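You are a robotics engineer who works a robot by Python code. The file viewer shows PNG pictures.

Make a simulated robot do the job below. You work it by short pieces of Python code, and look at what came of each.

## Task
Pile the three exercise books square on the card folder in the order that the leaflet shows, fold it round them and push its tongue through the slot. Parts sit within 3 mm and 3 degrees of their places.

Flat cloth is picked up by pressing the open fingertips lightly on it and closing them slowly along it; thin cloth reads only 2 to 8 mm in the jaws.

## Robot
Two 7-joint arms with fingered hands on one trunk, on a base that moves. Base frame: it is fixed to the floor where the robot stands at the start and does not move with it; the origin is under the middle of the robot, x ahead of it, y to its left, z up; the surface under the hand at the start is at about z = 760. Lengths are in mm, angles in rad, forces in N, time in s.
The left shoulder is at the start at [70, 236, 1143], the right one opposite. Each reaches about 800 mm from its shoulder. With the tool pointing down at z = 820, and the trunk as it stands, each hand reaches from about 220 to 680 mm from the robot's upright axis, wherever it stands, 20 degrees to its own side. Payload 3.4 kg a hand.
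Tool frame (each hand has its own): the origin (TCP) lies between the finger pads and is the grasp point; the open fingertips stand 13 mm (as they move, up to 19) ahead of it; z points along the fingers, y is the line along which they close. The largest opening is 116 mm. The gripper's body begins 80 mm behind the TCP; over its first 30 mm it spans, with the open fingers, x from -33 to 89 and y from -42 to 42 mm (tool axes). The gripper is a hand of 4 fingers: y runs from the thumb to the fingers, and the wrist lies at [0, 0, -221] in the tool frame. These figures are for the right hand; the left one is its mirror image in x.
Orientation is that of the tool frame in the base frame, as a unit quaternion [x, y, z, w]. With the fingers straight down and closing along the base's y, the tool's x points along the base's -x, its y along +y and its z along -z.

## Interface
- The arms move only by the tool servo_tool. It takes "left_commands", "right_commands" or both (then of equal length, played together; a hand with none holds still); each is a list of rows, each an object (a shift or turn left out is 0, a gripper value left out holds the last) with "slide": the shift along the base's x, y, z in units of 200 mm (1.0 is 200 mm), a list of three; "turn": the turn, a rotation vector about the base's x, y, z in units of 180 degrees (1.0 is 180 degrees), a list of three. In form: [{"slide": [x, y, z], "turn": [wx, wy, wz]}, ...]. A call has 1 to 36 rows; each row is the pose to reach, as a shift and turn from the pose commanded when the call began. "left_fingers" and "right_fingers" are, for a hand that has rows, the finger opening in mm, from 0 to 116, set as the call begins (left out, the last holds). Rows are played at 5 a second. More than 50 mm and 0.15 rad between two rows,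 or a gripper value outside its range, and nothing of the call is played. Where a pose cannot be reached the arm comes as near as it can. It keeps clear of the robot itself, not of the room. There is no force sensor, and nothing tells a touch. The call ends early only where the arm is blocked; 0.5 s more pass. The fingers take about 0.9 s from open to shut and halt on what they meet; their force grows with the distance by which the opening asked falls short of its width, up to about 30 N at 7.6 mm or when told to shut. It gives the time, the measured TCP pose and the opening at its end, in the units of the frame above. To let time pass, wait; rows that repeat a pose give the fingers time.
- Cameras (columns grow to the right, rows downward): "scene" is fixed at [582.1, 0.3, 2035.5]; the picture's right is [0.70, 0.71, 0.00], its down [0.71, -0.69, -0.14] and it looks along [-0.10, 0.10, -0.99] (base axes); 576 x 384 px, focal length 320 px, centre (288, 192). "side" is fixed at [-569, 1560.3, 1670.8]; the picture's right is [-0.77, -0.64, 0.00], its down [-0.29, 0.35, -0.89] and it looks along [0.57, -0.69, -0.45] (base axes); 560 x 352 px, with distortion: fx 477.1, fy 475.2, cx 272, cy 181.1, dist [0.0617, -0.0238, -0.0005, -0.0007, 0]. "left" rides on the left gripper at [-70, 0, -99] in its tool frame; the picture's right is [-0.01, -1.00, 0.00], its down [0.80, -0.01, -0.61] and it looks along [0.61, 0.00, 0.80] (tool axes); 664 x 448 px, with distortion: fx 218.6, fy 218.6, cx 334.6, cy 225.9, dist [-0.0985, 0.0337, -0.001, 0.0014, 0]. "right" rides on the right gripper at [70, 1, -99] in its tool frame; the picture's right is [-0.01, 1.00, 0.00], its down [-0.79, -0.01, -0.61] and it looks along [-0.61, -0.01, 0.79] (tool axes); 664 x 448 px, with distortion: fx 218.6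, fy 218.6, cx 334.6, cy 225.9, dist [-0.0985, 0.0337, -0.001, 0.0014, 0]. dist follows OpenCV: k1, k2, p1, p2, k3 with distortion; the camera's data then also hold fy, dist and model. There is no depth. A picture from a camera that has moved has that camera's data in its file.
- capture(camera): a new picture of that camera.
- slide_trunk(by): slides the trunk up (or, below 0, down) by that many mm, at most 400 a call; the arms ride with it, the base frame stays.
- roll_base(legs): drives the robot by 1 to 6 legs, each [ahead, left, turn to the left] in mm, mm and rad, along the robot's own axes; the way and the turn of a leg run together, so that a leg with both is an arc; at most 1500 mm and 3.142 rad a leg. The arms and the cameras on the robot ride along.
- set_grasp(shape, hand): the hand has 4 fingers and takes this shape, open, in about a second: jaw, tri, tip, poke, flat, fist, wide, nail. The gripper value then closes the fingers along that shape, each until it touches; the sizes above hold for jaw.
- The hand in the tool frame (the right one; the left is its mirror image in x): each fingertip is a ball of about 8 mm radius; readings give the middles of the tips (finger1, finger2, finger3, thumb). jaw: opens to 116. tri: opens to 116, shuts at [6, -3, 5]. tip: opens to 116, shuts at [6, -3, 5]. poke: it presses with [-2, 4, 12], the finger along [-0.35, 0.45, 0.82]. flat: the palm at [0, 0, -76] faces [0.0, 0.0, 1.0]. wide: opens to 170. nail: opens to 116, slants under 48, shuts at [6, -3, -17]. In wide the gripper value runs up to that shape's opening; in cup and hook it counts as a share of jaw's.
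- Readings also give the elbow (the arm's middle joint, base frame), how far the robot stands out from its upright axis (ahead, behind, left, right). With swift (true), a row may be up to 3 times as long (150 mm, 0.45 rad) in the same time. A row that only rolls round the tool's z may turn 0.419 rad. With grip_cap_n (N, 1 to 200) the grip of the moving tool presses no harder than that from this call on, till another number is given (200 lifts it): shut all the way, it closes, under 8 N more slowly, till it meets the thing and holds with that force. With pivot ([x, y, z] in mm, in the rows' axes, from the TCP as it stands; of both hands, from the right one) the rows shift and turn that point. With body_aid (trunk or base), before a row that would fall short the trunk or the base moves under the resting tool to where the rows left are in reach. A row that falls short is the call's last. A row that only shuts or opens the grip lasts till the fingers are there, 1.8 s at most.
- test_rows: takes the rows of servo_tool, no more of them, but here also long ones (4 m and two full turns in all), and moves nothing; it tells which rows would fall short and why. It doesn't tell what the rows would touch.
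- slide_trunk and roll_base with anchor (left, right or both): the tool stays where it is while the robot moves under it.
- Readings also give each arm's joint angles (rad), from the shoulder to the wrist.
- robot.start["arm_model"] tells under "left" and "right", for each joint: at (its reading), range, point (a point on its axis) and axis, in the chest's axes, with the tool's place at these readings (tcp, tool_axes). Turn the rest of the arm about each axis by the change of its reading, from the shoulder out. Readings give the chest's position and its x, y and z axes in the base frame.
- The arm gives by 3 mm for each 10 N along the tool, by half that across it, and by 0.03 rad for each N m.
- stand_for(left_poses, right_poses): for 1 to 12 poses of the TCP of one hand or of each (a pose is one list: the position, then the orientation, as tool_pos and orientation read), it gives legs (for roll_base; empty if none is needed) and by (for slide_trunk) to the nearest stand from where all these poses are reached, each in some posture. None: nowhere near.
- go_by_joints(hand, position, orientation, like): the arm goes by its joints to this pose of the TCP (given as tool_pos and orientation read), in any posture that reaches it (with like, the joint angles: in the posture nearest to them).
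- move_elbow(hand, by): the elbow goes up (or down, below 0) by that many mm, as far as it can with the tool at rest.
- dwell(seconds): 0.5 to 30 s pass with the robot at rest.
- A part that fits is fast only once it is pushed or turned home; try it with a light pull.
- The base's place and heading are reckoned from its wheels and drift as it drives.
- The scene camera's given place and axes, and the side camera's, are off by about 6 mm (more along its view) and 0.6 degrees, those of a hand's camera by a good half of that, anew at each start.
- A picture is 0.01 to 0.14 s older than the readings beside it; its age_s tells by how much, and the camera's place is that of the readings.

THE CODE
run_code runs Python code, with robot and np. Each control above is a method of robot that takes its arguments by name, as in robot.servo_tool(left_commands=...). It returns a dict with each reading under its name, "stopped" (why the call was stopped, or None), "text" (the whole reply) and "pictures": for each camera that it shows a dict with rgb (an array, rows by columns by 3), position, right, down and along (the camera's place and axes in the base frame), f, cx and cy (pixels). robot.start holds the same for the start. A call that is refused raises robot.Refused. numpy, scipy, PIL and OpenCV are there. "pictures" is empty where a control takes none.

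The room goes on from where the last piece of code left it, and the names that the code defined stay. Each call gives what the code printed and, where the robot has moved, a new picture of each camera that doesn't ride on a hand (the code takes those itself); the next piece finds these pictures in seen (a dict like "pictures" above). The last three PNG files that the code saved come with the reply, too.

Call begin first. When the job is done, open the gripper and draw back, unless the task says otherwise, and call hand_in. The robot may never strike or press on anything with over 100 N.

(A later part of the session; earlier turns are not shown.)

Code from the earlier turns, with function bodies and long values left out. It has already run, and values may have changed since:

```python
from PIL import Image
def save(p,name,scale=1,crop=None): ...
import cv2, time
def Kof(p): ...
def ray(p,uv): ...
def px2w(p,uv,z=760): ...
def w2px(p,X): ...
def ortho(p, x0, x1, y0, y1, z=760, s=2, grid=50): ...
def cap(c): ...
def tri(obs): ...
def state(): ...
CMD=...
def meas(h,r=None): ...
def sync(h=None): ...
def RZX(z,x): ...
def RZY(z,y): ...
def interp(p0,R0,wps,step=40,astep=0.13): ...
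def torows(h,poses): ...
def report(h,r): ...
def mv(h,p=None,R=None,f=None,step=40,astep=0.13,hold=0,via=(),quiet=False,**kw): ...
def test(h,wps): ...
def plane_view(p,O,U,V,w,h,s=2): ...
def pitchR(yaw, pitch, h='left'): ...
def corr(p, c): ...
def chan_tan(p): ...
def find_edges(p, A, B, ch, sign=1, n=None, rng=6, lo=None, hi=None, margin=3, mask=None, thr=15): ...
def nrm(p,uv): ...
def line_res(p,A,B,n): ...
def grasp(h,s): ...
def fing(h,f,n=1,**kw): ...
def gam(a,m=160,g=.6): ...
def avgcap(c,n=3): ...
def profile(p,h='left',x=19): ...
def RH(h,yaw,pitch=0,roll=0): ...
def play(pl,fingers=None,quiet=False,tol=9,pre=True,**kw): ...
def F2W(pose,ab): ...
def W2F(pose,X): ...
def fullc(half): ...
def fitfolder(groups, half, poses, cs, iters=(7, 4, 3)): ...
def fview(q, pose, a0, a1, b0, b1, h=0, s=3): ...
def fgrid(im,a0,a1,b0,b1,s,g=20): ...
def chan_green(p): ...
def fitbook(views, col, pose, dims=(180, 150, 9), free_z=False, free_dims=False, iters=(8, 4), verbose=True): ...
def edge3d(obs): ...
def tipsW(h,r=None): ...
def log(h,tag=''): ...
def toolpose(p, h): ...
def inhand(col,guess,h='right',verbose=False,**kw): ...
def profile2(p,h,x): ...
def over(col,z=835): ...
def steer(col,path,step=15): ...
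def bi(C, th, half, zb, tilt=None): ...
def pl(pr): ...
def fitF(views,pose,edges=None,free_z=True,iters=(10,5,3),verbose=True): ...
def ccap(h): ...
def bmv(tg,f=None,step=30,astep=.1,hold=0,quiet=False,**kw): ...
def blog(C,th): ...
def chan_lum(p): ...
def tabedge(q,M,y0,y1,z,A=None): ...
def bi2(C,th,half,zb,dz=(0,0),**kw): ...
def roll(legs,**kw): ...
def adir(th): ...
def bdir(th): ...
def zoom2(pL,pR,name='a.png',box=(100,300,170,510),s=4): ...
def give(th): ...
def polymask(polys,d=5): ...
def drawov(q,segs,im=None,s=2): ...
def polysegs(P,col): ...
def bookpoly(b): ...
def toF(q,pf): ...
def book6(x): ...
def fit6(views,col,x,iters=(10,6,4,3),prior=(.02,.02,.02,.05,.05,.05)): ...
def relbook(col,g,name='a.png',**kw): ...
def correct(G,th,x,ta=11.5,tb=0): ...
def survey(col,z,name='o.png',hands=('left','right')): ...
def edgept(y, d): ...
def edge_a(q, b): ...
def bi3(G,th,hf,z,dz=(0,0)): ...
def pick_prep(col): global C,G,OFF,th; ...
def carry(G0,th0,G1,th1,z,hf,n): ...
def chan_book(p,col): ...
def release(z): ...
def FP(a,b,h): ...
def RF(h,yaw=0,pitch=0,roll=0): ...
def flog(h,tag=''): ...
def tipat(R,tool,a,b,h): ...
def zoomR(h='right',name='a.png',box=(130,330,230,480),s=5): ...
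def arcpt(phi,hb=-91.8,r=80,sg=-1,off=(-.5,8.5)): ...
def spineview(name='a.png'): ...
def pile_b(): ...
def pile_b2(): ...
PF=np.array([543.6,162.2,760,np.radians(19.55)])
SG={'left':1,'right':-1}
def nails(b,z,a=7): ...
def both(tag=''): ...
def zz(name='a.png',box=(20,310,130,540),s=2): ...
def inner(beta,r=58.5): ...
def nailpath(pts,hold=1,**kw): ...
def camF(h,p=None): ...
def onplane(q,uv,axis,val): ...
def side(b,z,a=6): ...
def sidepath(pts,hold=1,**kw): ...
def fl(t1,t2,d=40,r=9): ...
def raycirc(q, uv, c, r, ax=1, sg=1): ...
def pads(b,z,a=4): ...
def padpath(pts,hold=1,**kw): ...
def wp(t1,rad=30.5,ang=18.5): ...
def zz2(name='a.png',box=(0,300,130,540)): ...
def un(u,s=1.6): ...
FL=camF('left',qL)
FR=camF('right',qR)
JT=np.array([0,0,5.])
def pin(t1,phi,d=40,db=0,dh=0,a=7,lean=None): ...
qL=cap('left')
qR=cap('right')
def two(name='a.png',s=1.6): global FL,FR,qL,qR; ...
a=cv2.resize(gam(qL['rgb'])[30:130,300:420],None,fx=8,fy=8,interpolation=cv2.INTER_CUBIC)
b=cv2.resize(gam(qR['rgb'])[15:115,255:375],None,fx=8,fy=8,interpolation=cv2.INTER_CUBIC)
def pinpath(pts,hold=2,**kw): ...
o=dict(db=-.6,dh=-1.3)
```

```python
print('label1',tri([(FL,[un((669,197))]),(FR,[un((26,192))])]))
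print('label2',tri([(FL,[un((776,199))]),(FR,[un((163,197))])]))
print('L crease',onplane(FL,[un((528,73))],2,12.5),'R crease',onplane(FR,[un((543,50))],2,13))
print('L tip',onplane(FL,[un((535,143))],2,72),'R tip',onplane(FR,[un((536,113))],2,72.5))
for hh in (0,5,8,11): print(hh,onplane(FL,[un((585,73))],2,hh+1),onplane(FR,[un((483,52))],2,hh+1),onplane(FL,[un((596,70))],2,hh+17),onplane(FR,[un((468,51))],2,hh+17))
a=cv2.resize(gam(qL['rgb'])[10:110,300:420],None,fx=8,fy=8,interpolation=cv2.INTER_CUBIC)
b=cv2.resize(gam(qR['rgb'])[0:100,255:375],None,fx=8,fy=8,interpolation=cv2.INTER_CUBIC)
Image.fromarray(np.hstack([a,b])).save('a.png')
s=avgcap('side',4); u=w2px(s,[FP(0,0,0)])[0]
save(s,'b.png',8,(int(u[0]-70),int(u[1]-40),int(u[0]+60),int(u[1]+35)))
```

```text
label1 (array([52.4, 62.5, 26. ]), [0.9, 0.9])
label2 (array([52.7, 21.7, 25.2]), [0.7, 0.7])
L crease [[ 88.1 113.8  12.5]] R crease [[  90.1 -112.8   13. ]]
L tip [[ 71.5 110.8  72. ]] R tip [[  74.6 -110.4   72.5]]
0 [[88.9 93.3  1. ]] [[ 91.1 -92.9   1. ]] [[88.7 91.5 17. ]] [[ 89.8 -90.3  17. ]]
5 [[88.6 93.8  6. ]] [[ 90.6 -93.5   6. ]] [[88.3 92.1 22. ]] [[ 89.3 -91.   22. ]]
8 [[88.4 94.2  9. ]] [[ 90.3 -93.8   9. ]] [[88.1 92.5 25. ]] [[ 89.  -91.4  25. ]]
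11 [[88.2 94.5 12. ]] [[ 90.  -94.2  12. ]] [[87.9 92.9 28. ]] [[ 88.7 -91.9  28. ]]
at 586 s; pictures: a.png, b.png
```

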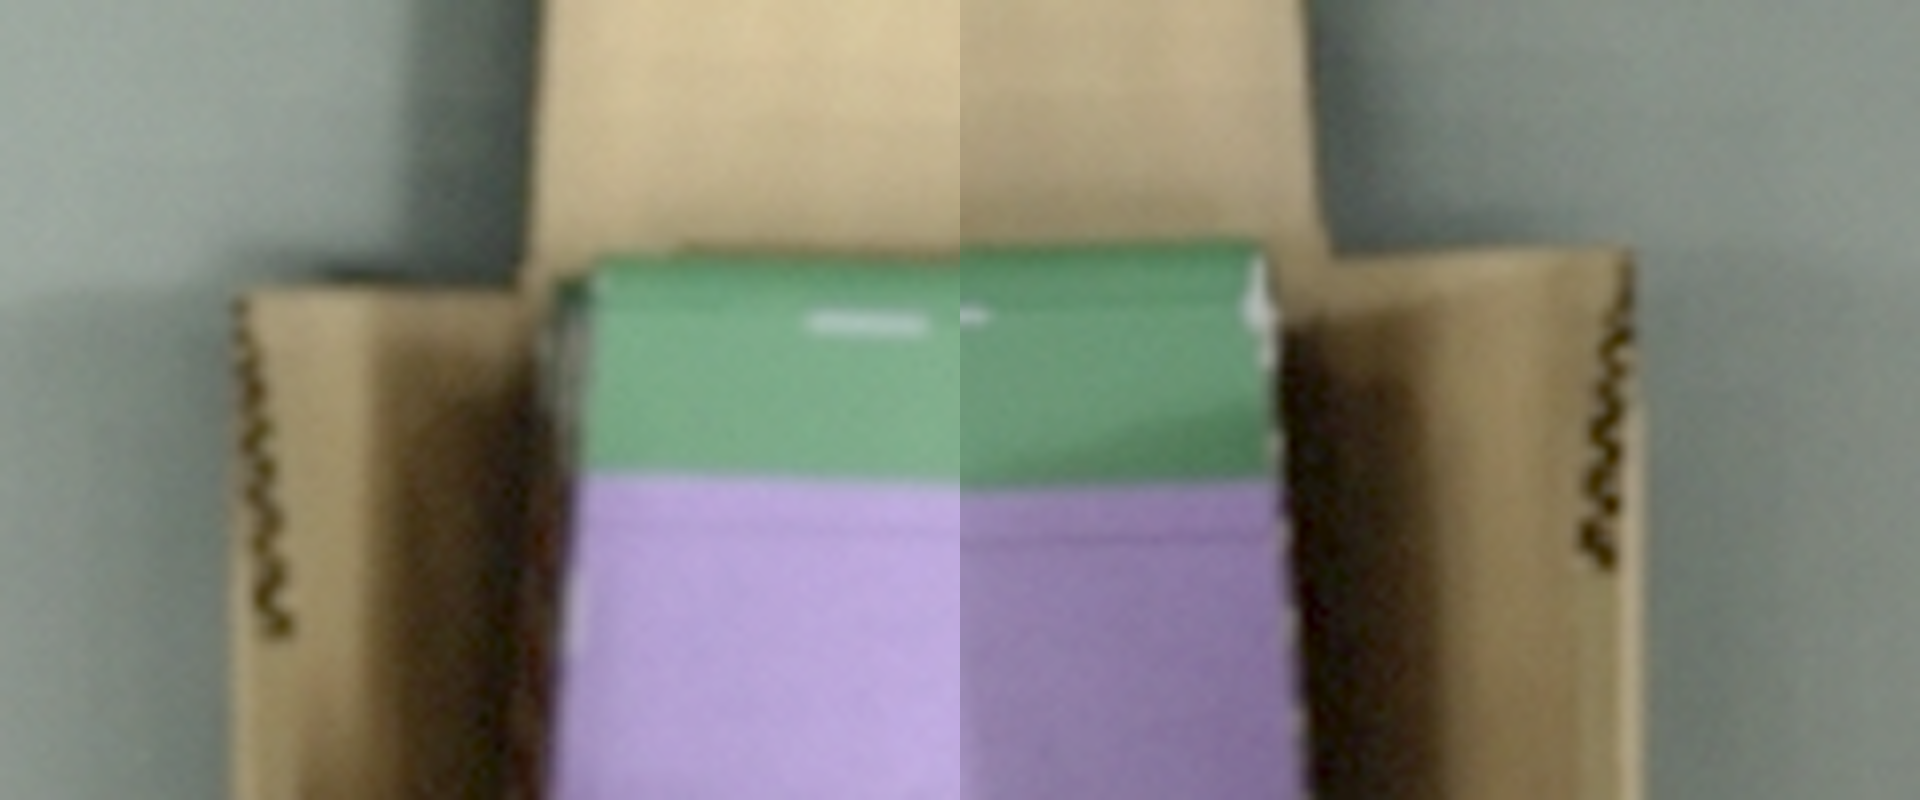

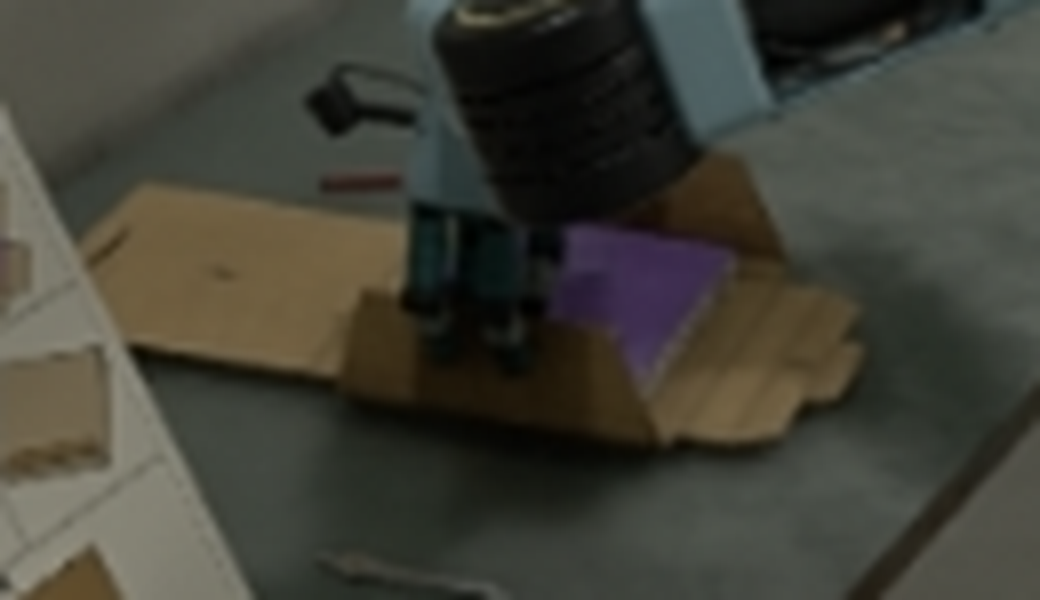

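```python
o=dict(db=-.3,dh=-1.3)
pinpath([(t,80+t*10/35,o) for t in np.linspace(35,0,9)[1:]])
both('down')
play({h:[CMD[h]]*3 for h in CMD},{h:12 for h in CMD},quiet=True)
pinpath([(0,80,dict(d=d,db=-.6,dh=-1.3)) for d in (33,26,20,15,12.5)])
both('low'); two()
```

```text
down left tcp [  8.4 123.3  44.9] err [1.4 1.7 1.4] w 0.0 tips [ 27.6 130.5  39.6] [-10.3 130.   39.5] [-10.5 116.5  40.5] [ 27.6 116.9  41.9]
down right tcp [   7.4 -122.4   44.2] err [ 0.4 -0.8  0.7] w 0.0 tips [  25.6 -129.    38.9] [ -10.8 -129.8   38. ] [ -12.1 -115.8   40.2] [  24.7 -115.8   39.9]
low left tcp [  7.4 118.1  17.7] err [0.4 1.6 1.3] w 11.2 tips [ 26.2 131.4   9.9] [-11.5 130.8  10.6] [-11.4 103.6  15.8] [ 26.4 103.   14.7]
low right tcp [   7.5 -115.6   17.6] err [0.5 1.  1.2] w 11.3 tips [  25.9 -129.4   11.2] [ -11.3 -128.8   10.4] [ -11.6 -100.1   14.9] [  24.8 -100.9   15.1]
at 592 s; pictures: scene, side, a.png
```

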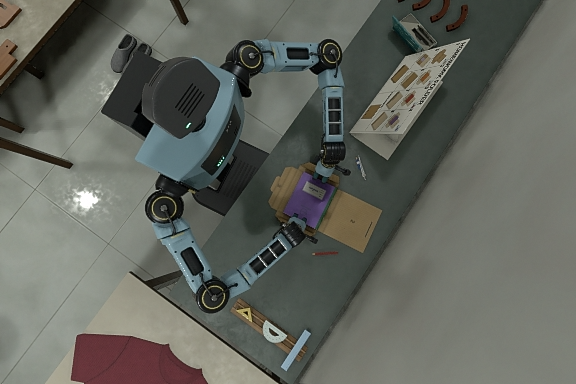

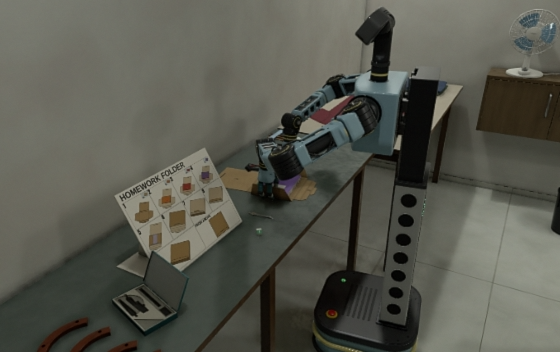

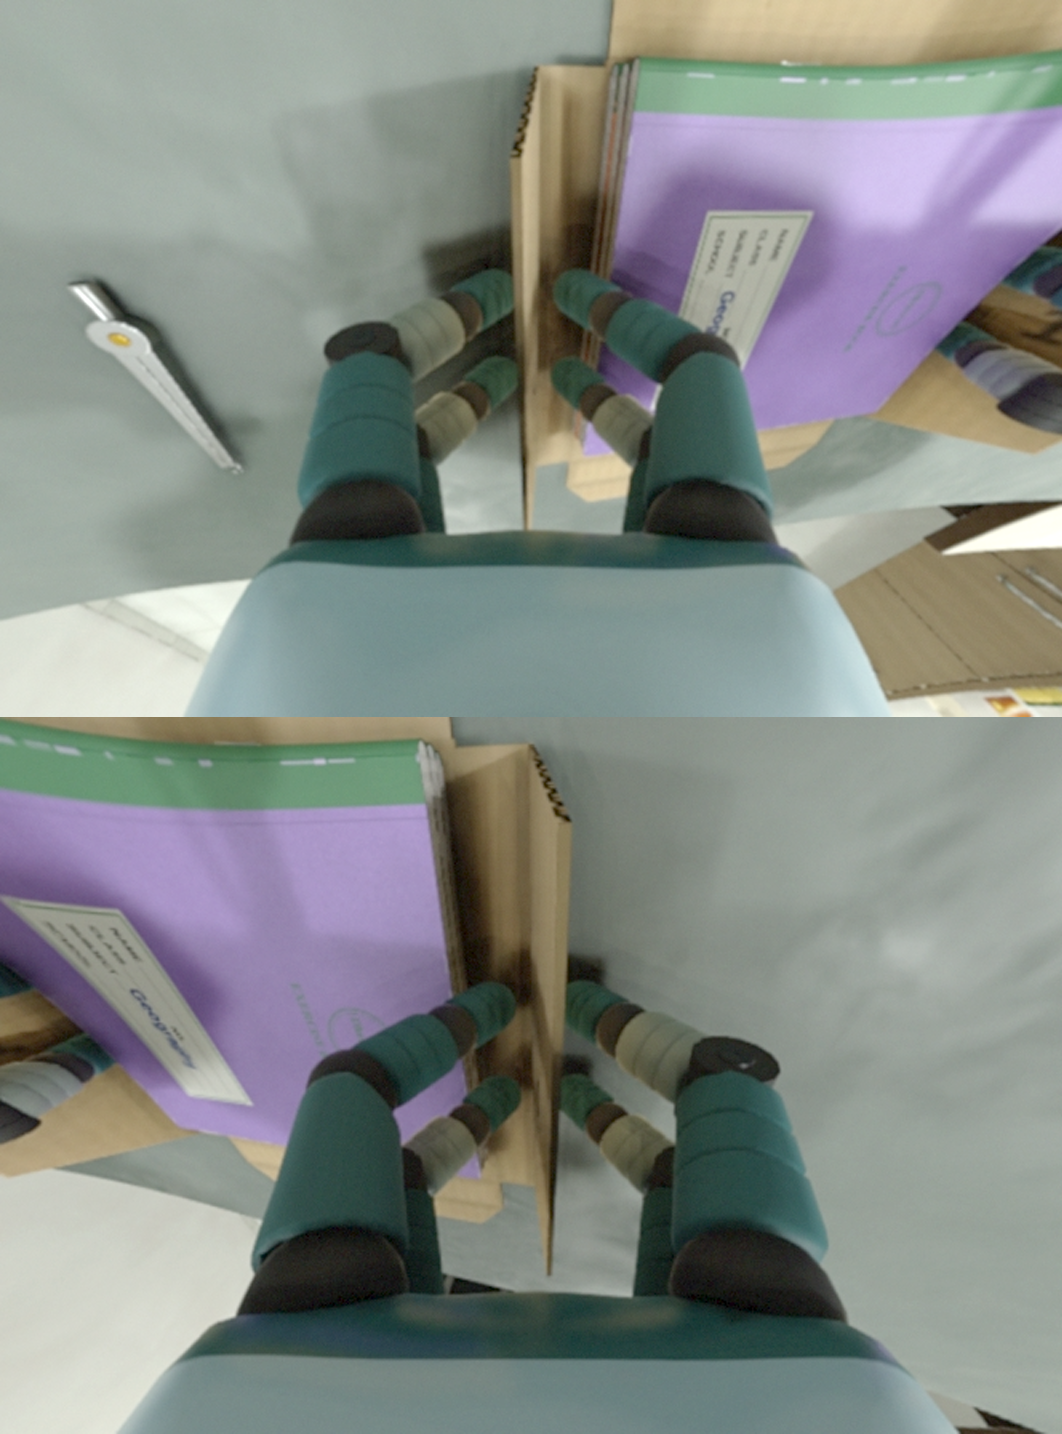

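```python
r=play({h:[CMD[h]]*4 for h in CMD},{h:0 for h in CMD},quiet=True,grip_cap_n=30)
both('shut')
def sq(t):
    return (t,80,dict(d=12.5,db=-.6-2.5*min(1,t/20),dh=-1.3-1.0*min(1,t/20)))
pinpath([sq(t) for t in np.linspace(0,45,10)[1:]])
both('45'); two()
```

```text
shut left tcp [  7.5 117.4  16.7] err [0.5 0.9 0.3] w 0.2 tips [ 27.7 122.1  11.3] [-11.8 122.9  12.2] [-11.8 111.8  14.8] [ 26.8 111.2  14.7]
shut right tcp [   7.7 -115.3   17.2] err [0.7 1.2 0.8] w 0.5 tips [  26.5 -121.3   12.6] [ -11.7 -120.4   12.3] [ -12.1 -109.2   14.3] [  26.  -108.4   14.7]
45 left tcp [  8.7 110.7  31.1] err [1.7 2.6 1.3] w 0.2 tips [ 28.9 115.4  25.8] [-10.6 116.1  26.6] [-10.6 104.9  29.2] [ 28.  104.5  29. ]
45 right tcp [   8.4 -111.9   31.4] err [ 1.4 -3.8  1.6] w 0.6 tips [  27.5 -117.1   27.4] [ -10.9 -117.    26.6] [ -10.5 -106.2   27.2] [  27.3 -105.9   30.5]
at 596 s; pictures: scene, side, a.png
```

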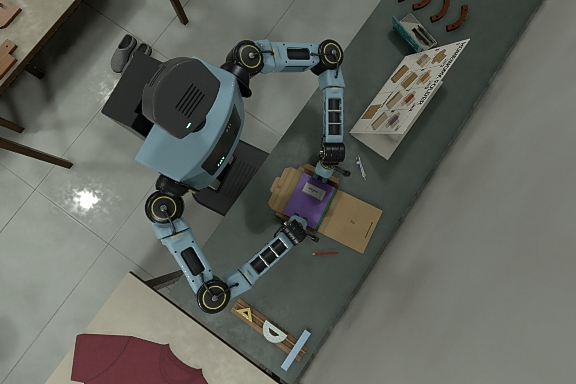

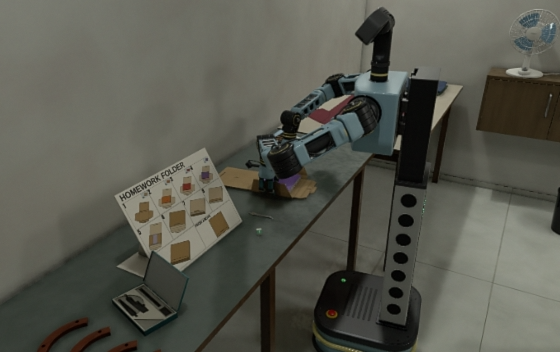

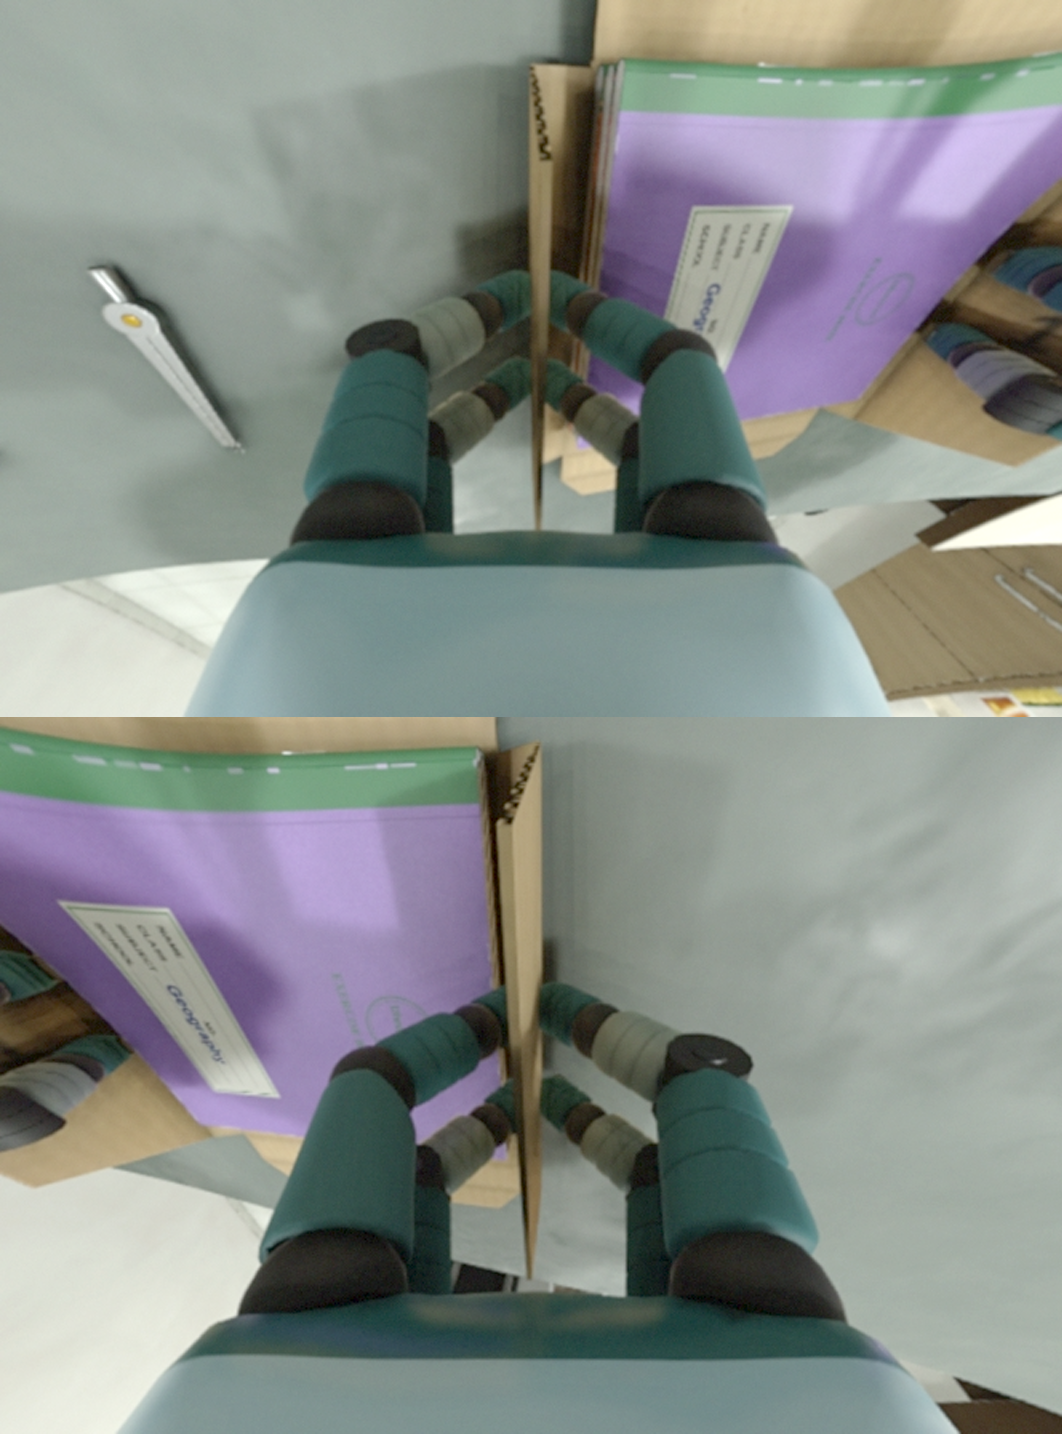

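```python
def pin1(h,b,z,phi=80,a=7):
    R=RF(h,0,0,-SG[h]*(90-phi)); return (tipat(R,JT,a,SG[h]*b,z),R)
def tipbz(h,cmd=True):
    p,R=CMD[h] if cmd else meas(h); q=W2F(PF,p+R.apply(JT)); return np.array([abs(q[1]),q[2]])
print(tipbz('left'),tipbz('right'))
b0,z0=tipbz('left')
for db in (2,4,6):
    play({'left':[pin1('left',b0-db+1,z0),pin1('left',b0-db,z0),pin1('left',b0-db,z0)]},quiet=True)
    print(db,tipbz('left',0),tipbz('right',0))
two()
```

```text
[107.2  24.9] [107.2  24.9]
2 [109.  26.] [109.7  26.1]
4 [107.3  25.9] [108.9  27. ]
6 [105.5  25.9] [108.8  27.5]
at 599 s; pictures: scene, side, a.png
```

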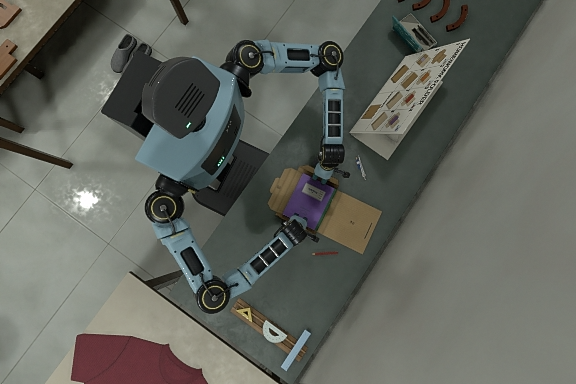

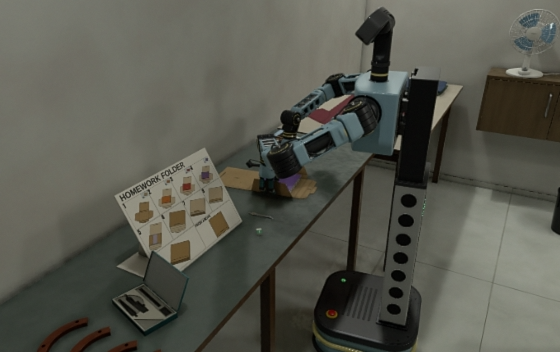

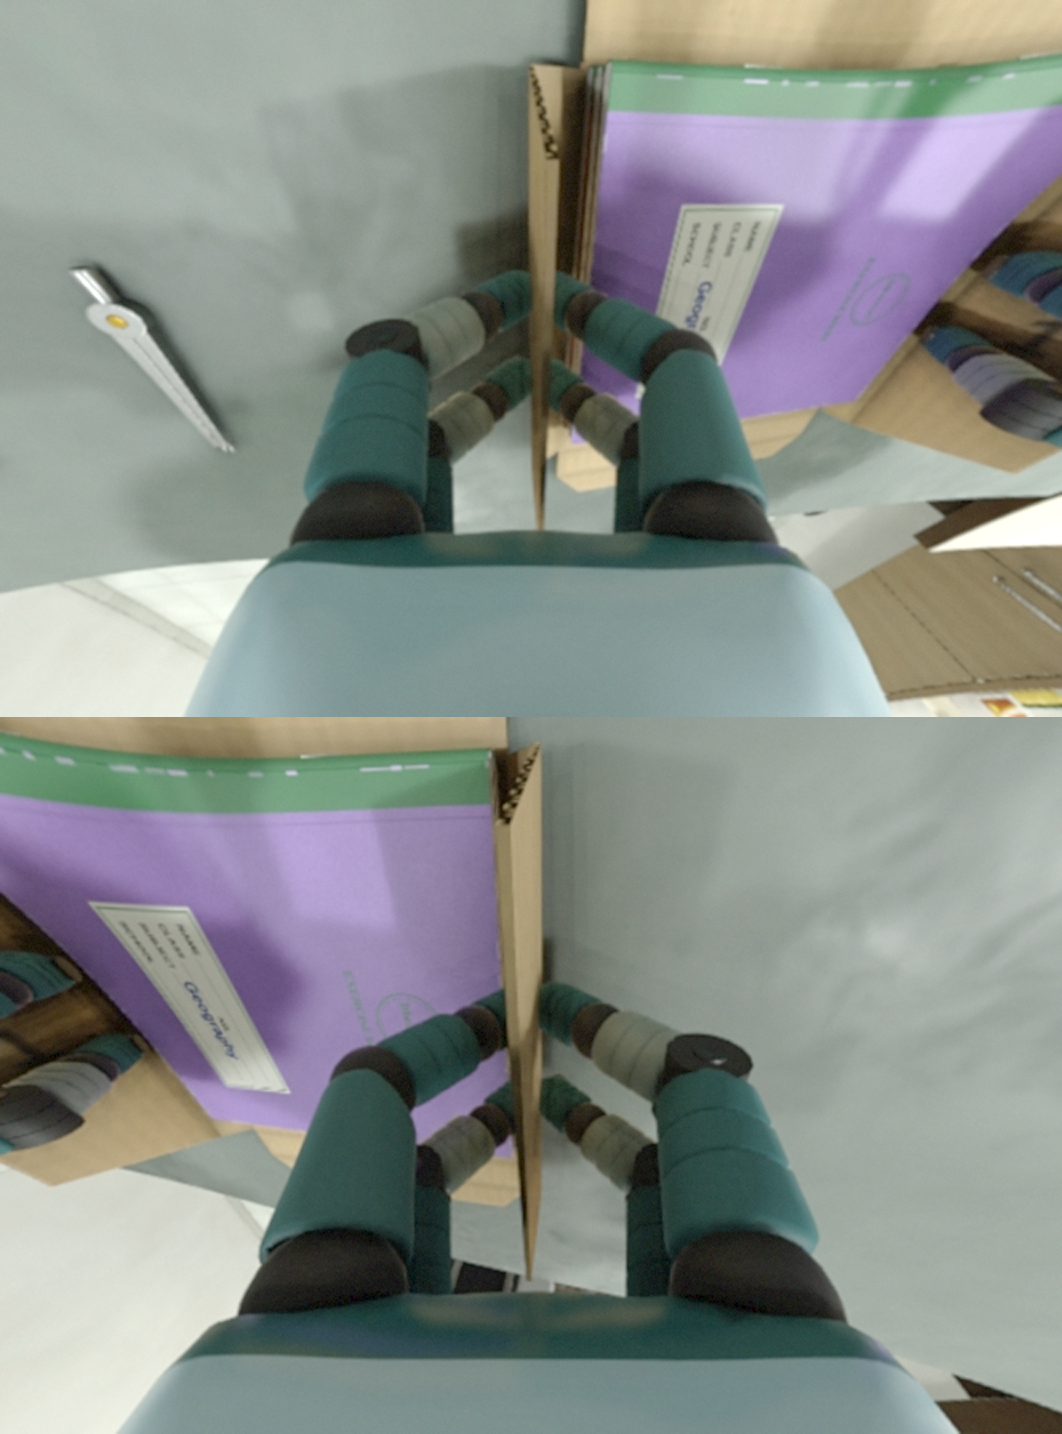

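```python
def corn(name='a.png'):
    a=cv2.resize(gam(qL['rgb'])[10:110,300:420],None,fx=8,fy=8,interpolation=cv2.INTER_CUBIC)
    b=cv2.resize(gam(qR['rgb'])[0:100,255:375],None,fx=8,fy=8,interpolation=cv2.INTER_CUBIC)
    Image.fromarray(np.hstack([a,b])).save(name)
def cz(u): 
    return [(u[0]+.5)/8-.5+300,(u[1]+.5)/8-.5+10] if u[0]<960 else [(u[0]-960+.5)/8-.5+255,(u[1]+.5)/8-.5]
corn()
print('label1',tri([(FL,[un((682,205))]),(FR,[un((89,185))])]))
print('label2',tri([(FL,[un((783,205))]),(FR,[un((189,190))])]))
print('L crease',onplane(FL,[un((531,65))],2,14),'R crease',onplane(FR,[un((539,27))],2,16))
print('base',onplane(FL,[un((583,65))],2,1.5),onplane(FR,[un((507,30))],2,1.5))
print('book',onplane(FL,[un((611,62))],2,17),onplane(FR,[un((490,33))],2,17))
```

```text
label1 (array([52.9, 55.1, 20.8]), [0.0, 0.0])
label2 (array([52.7, 15. , 19.8]), [0.1, 0.1])
L crease [[ 88.7 104.3  14. ]] R crease [[  89.8 -111.6   16. ]]
base [[90.  86.6  1.5]] [[  91.5 -100.3    1.5]]
book [[89.6 83.  17. ]] [[ 89.  -99.5  17. ]]
at 599 s; pictures: a.png
```

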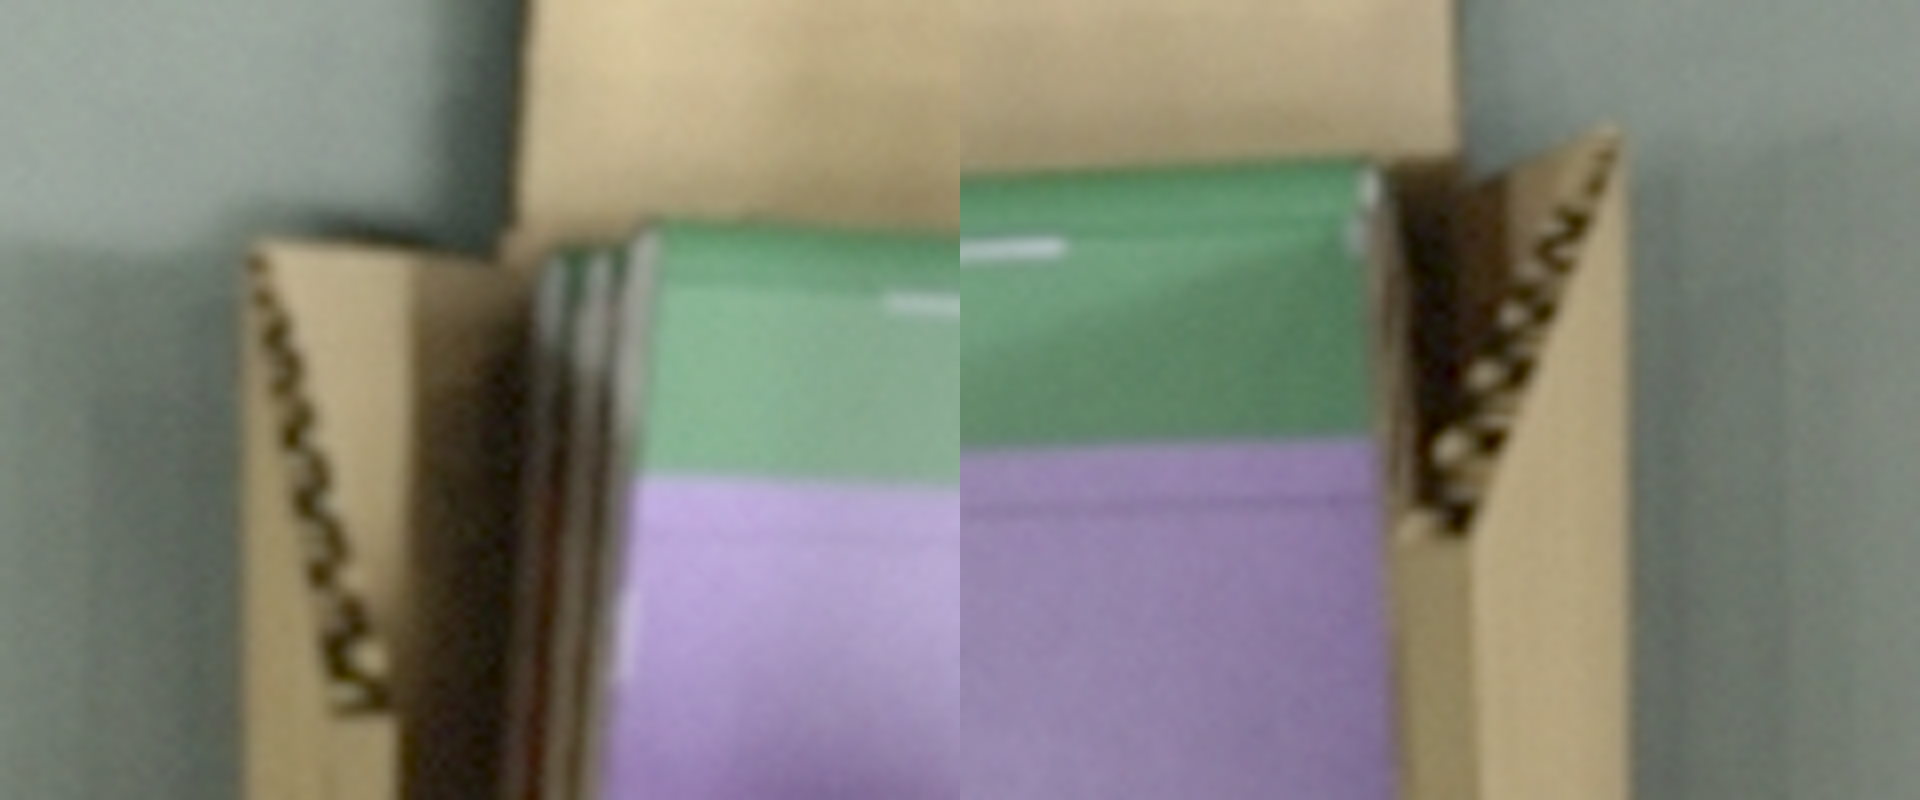

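```python
bl,zl=tipbz('left'); br,zr=tipbz('right')
for k in (1,2,3):
    play({'left':[pin1('left',bl-2*k+1,zl+.3*k),pin1('left',bl-2*k,zl+.3*k),pin1('left',bl-2*k,zl+.3*k)],'right':[pin1('right',br,zr-min(k,2)*.6)]},quiet=True)
    print(k,tipbz('left',0),tipbz('right',0))
two('b.png',1.2); corn()
```

```text
1 [101.9  26.3] [111.   28.2]
2 [99.9 28.1] [111.1  28.1]
3 [98.6 28.2] [111.   28.1]
at 602 s; pictures: scene, side, b.png, a.png
```

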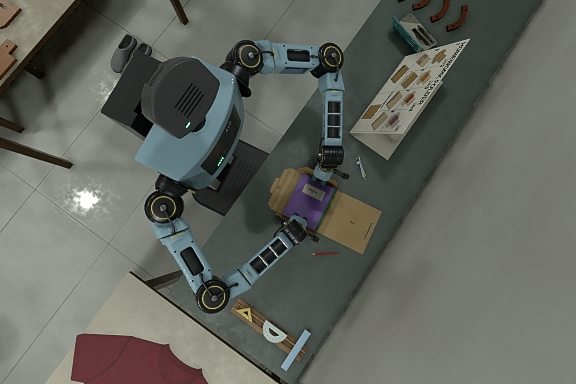

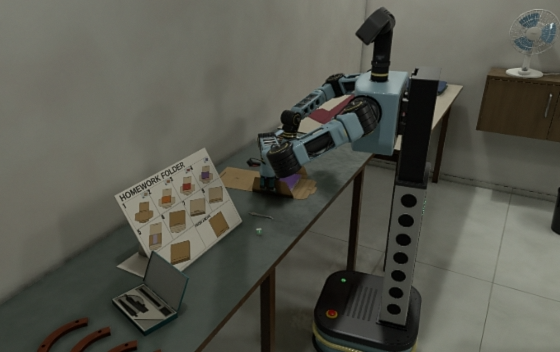

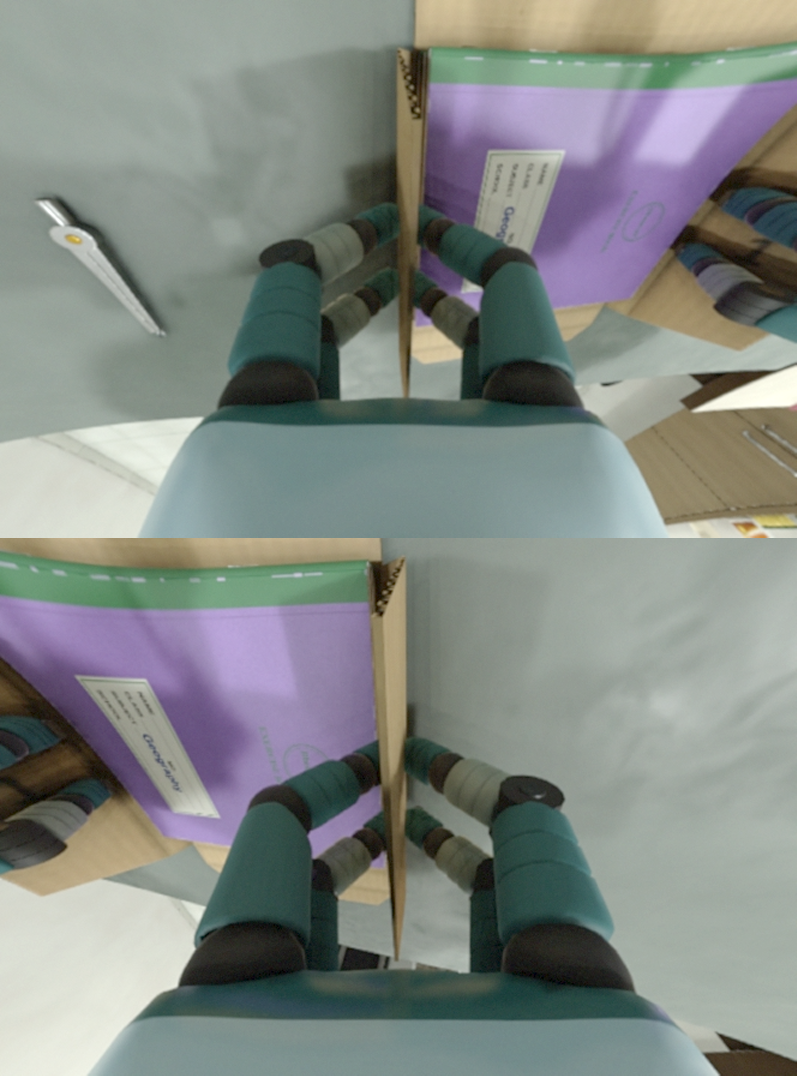

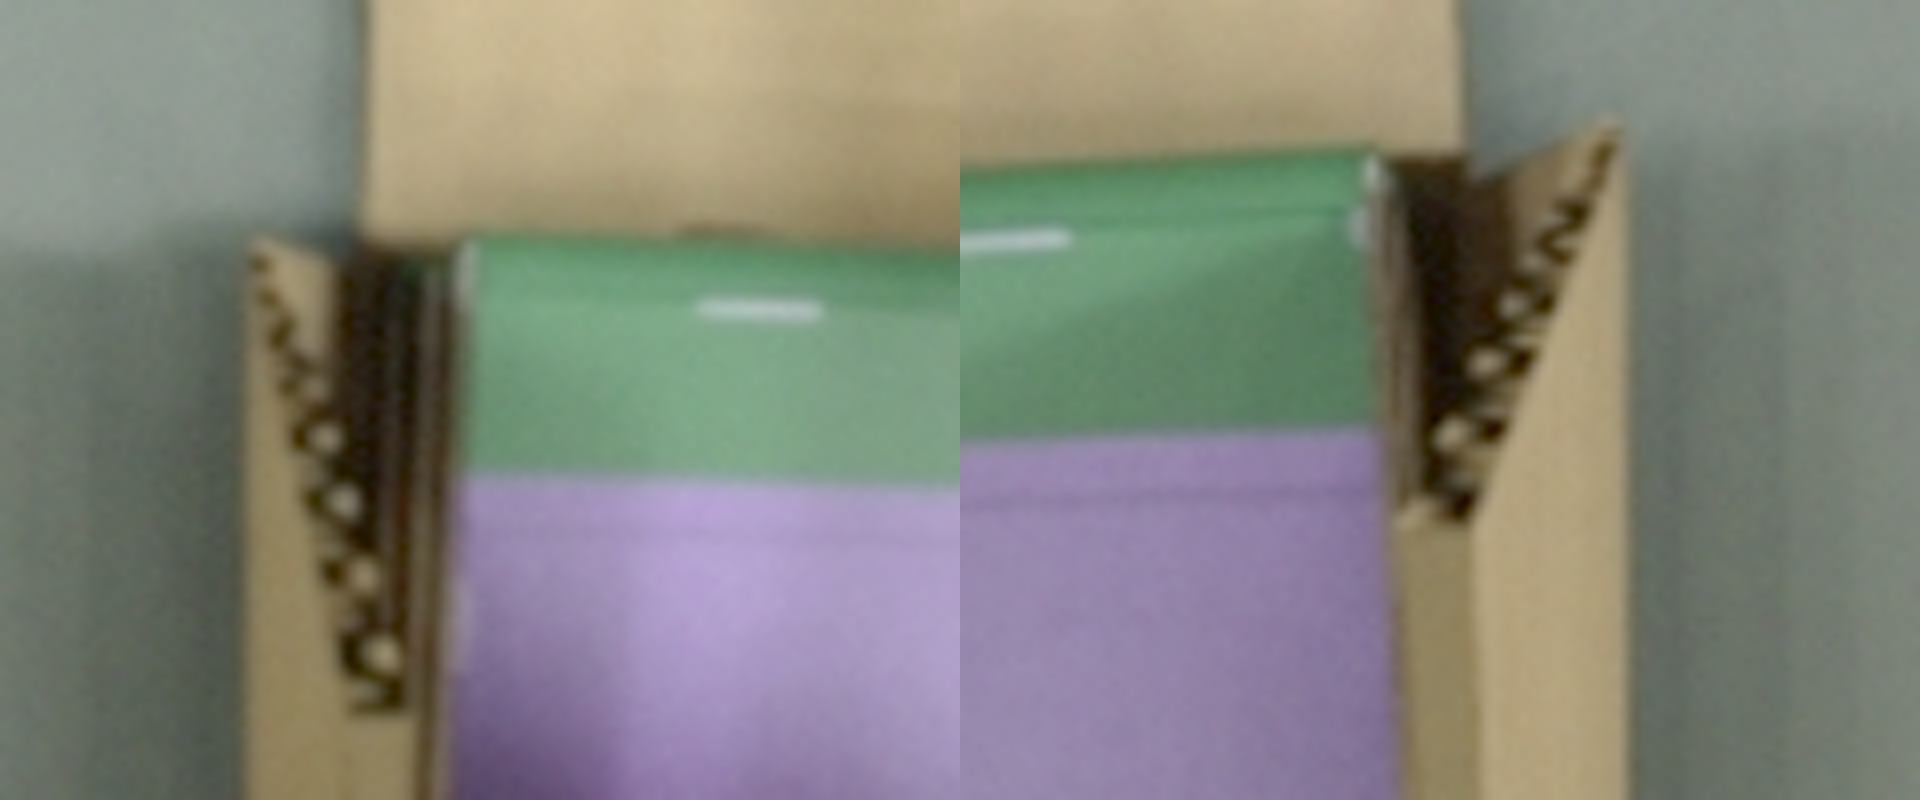

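```python
def wallm(lc,lb,lk,rc,rb,rk):
    for nm,q,c,b,k in (('L',FL,lc,lb,lk),('R',FR,rc,rb,rk)):
        B=onplane(q,[cz(b)],2,1.5)[0]; K=onplane(q,[cz(k)],2,17)[0]
        sg=1 if nm=='L' else -1
        r=raycirc(q,cz(c),np.array([abs(B[1]),1.0]),20.3,1,sg)[0]
        print(nm,'base',B,'book',K,'wall',r)
wallm((260,250),(362,245),(462,245),(1612,135),(1465,160),(1383,160))
both()
```

```text
L base [89.8 88.1  1.5] book [88.7 85.5 17. ] wall (63.7, array([88. , 97.1, 19.2]))
R base [  91.  -100.5    1.5] book [ 89.1 -99.9  17. ] wall (57.2, array([ 89.4, 111.5,  18.1]))
 left tcp [ 8.7 99.4 33.1] err [1.7 3.3 2.4] w 0.2 tips [ 28.  104.8  29. ] [-10.6 104.8  28.6] [-10.6  93.7  31.2] [28.  93.3 31. ]
 right tcp [   7.7 -111.8   33. ] err [ 0.7 -3.7  4.4] w 0.6 tips [  26.8 -116.5   29.2] [ -11.4 -116.4   28.2] [ -11.2 -106.1   28.8] [  27.  -105.3   30.9]
at 602 s; pictures: none, as the robot has not moved
```

```python
bl,zl=tipbz('left'); print(bl,zl)
ps=[pin1('left',bl+(88.5-bl)*s,zl+(29.3-zl)*s**.7,80+8*s) for s in np.linspace(0,1,7)[1:]]
play({'left':ps+[ps[-1]]},quiet=True)
print(tipbz('left',0),tipbz('right',0))
two('b.png',1.2); corn()
```

```text
95.22486987892354 25.76436457073953
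[89.9 30.6] [111.2  28. ]
at 604 s; pictures: scene, side, b.png, a.png
```

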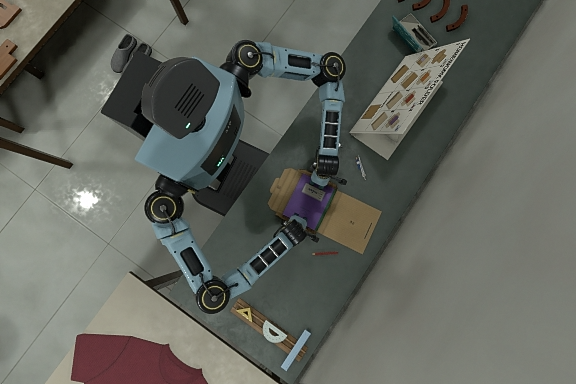

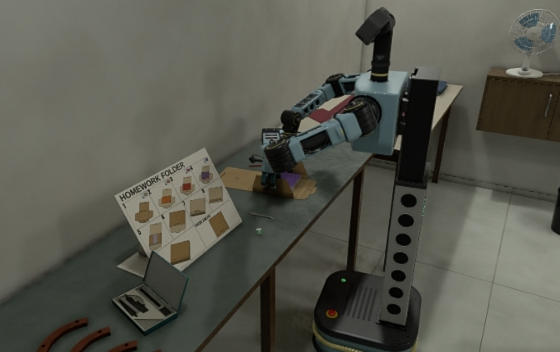

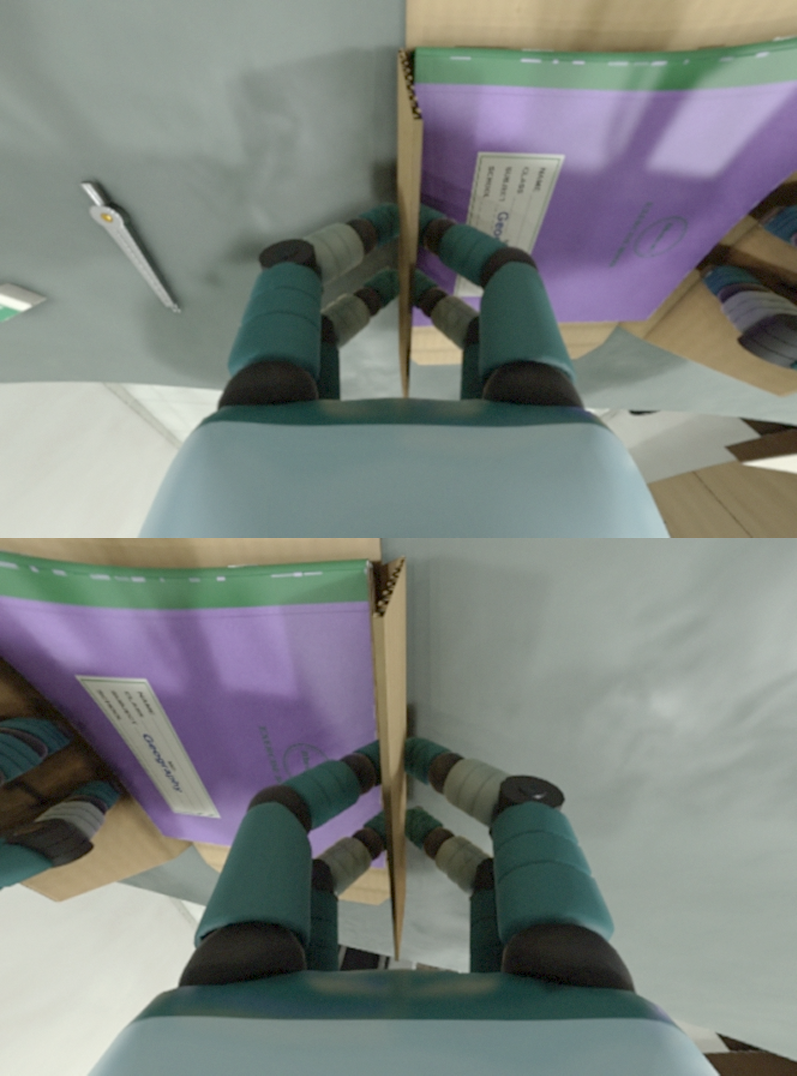

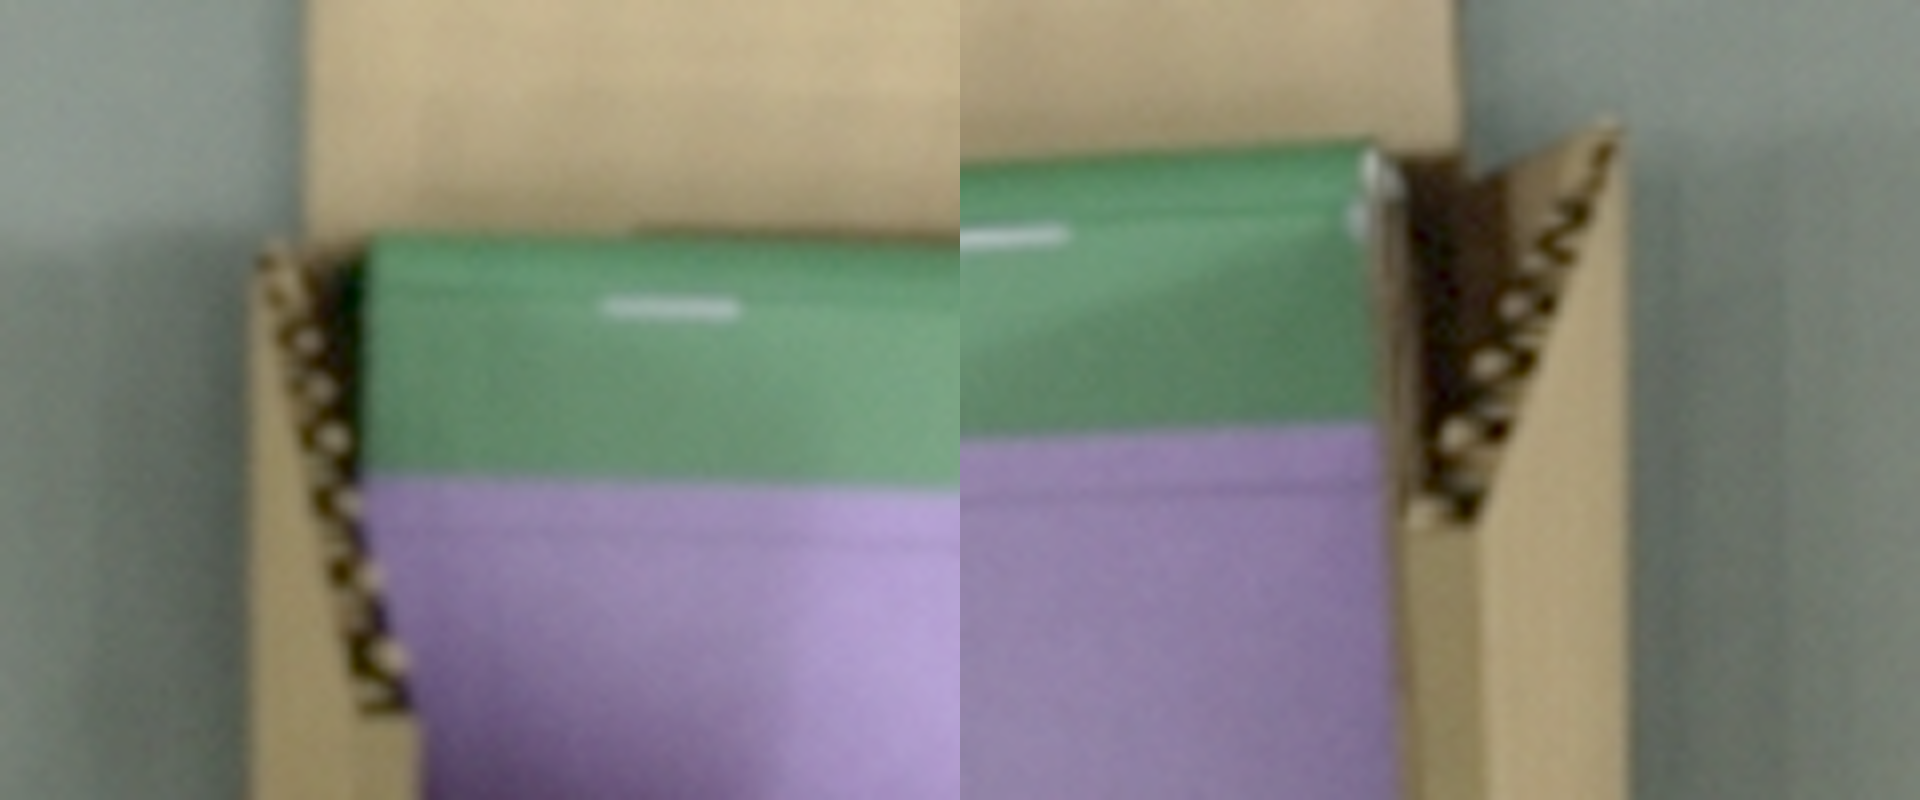

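```python
wallm((272,250),(305,245),(370,245),(1612,135),(1465,160),(1383,160))
bl,zl=tipbz('left')
ps=[pin1('left',bl-3.6*s,zl,88+3*s) for s in np.linspace(0,1,5)[1:]]
play({'left':ps+[ps[-1]]},quiet=True)
print(tipbz('left',0),tipbz('right',0))
two('b.png',1.2); corn()
```

```text
L base [89.9 87.3  1.5] book [88.8 84.3 17. ] wall (83.1, array([88.2, 89.8, 21.2]))
R base [  91.  -100.4    1.5] book [ 89.  -99.9  17. ] wall (57.3, array([ 89.3, 111.4,  18.1]))
[88.7 31.6] [111.1  27.9]
at 605 s; pictures: scene, side, b.png, a.png
```

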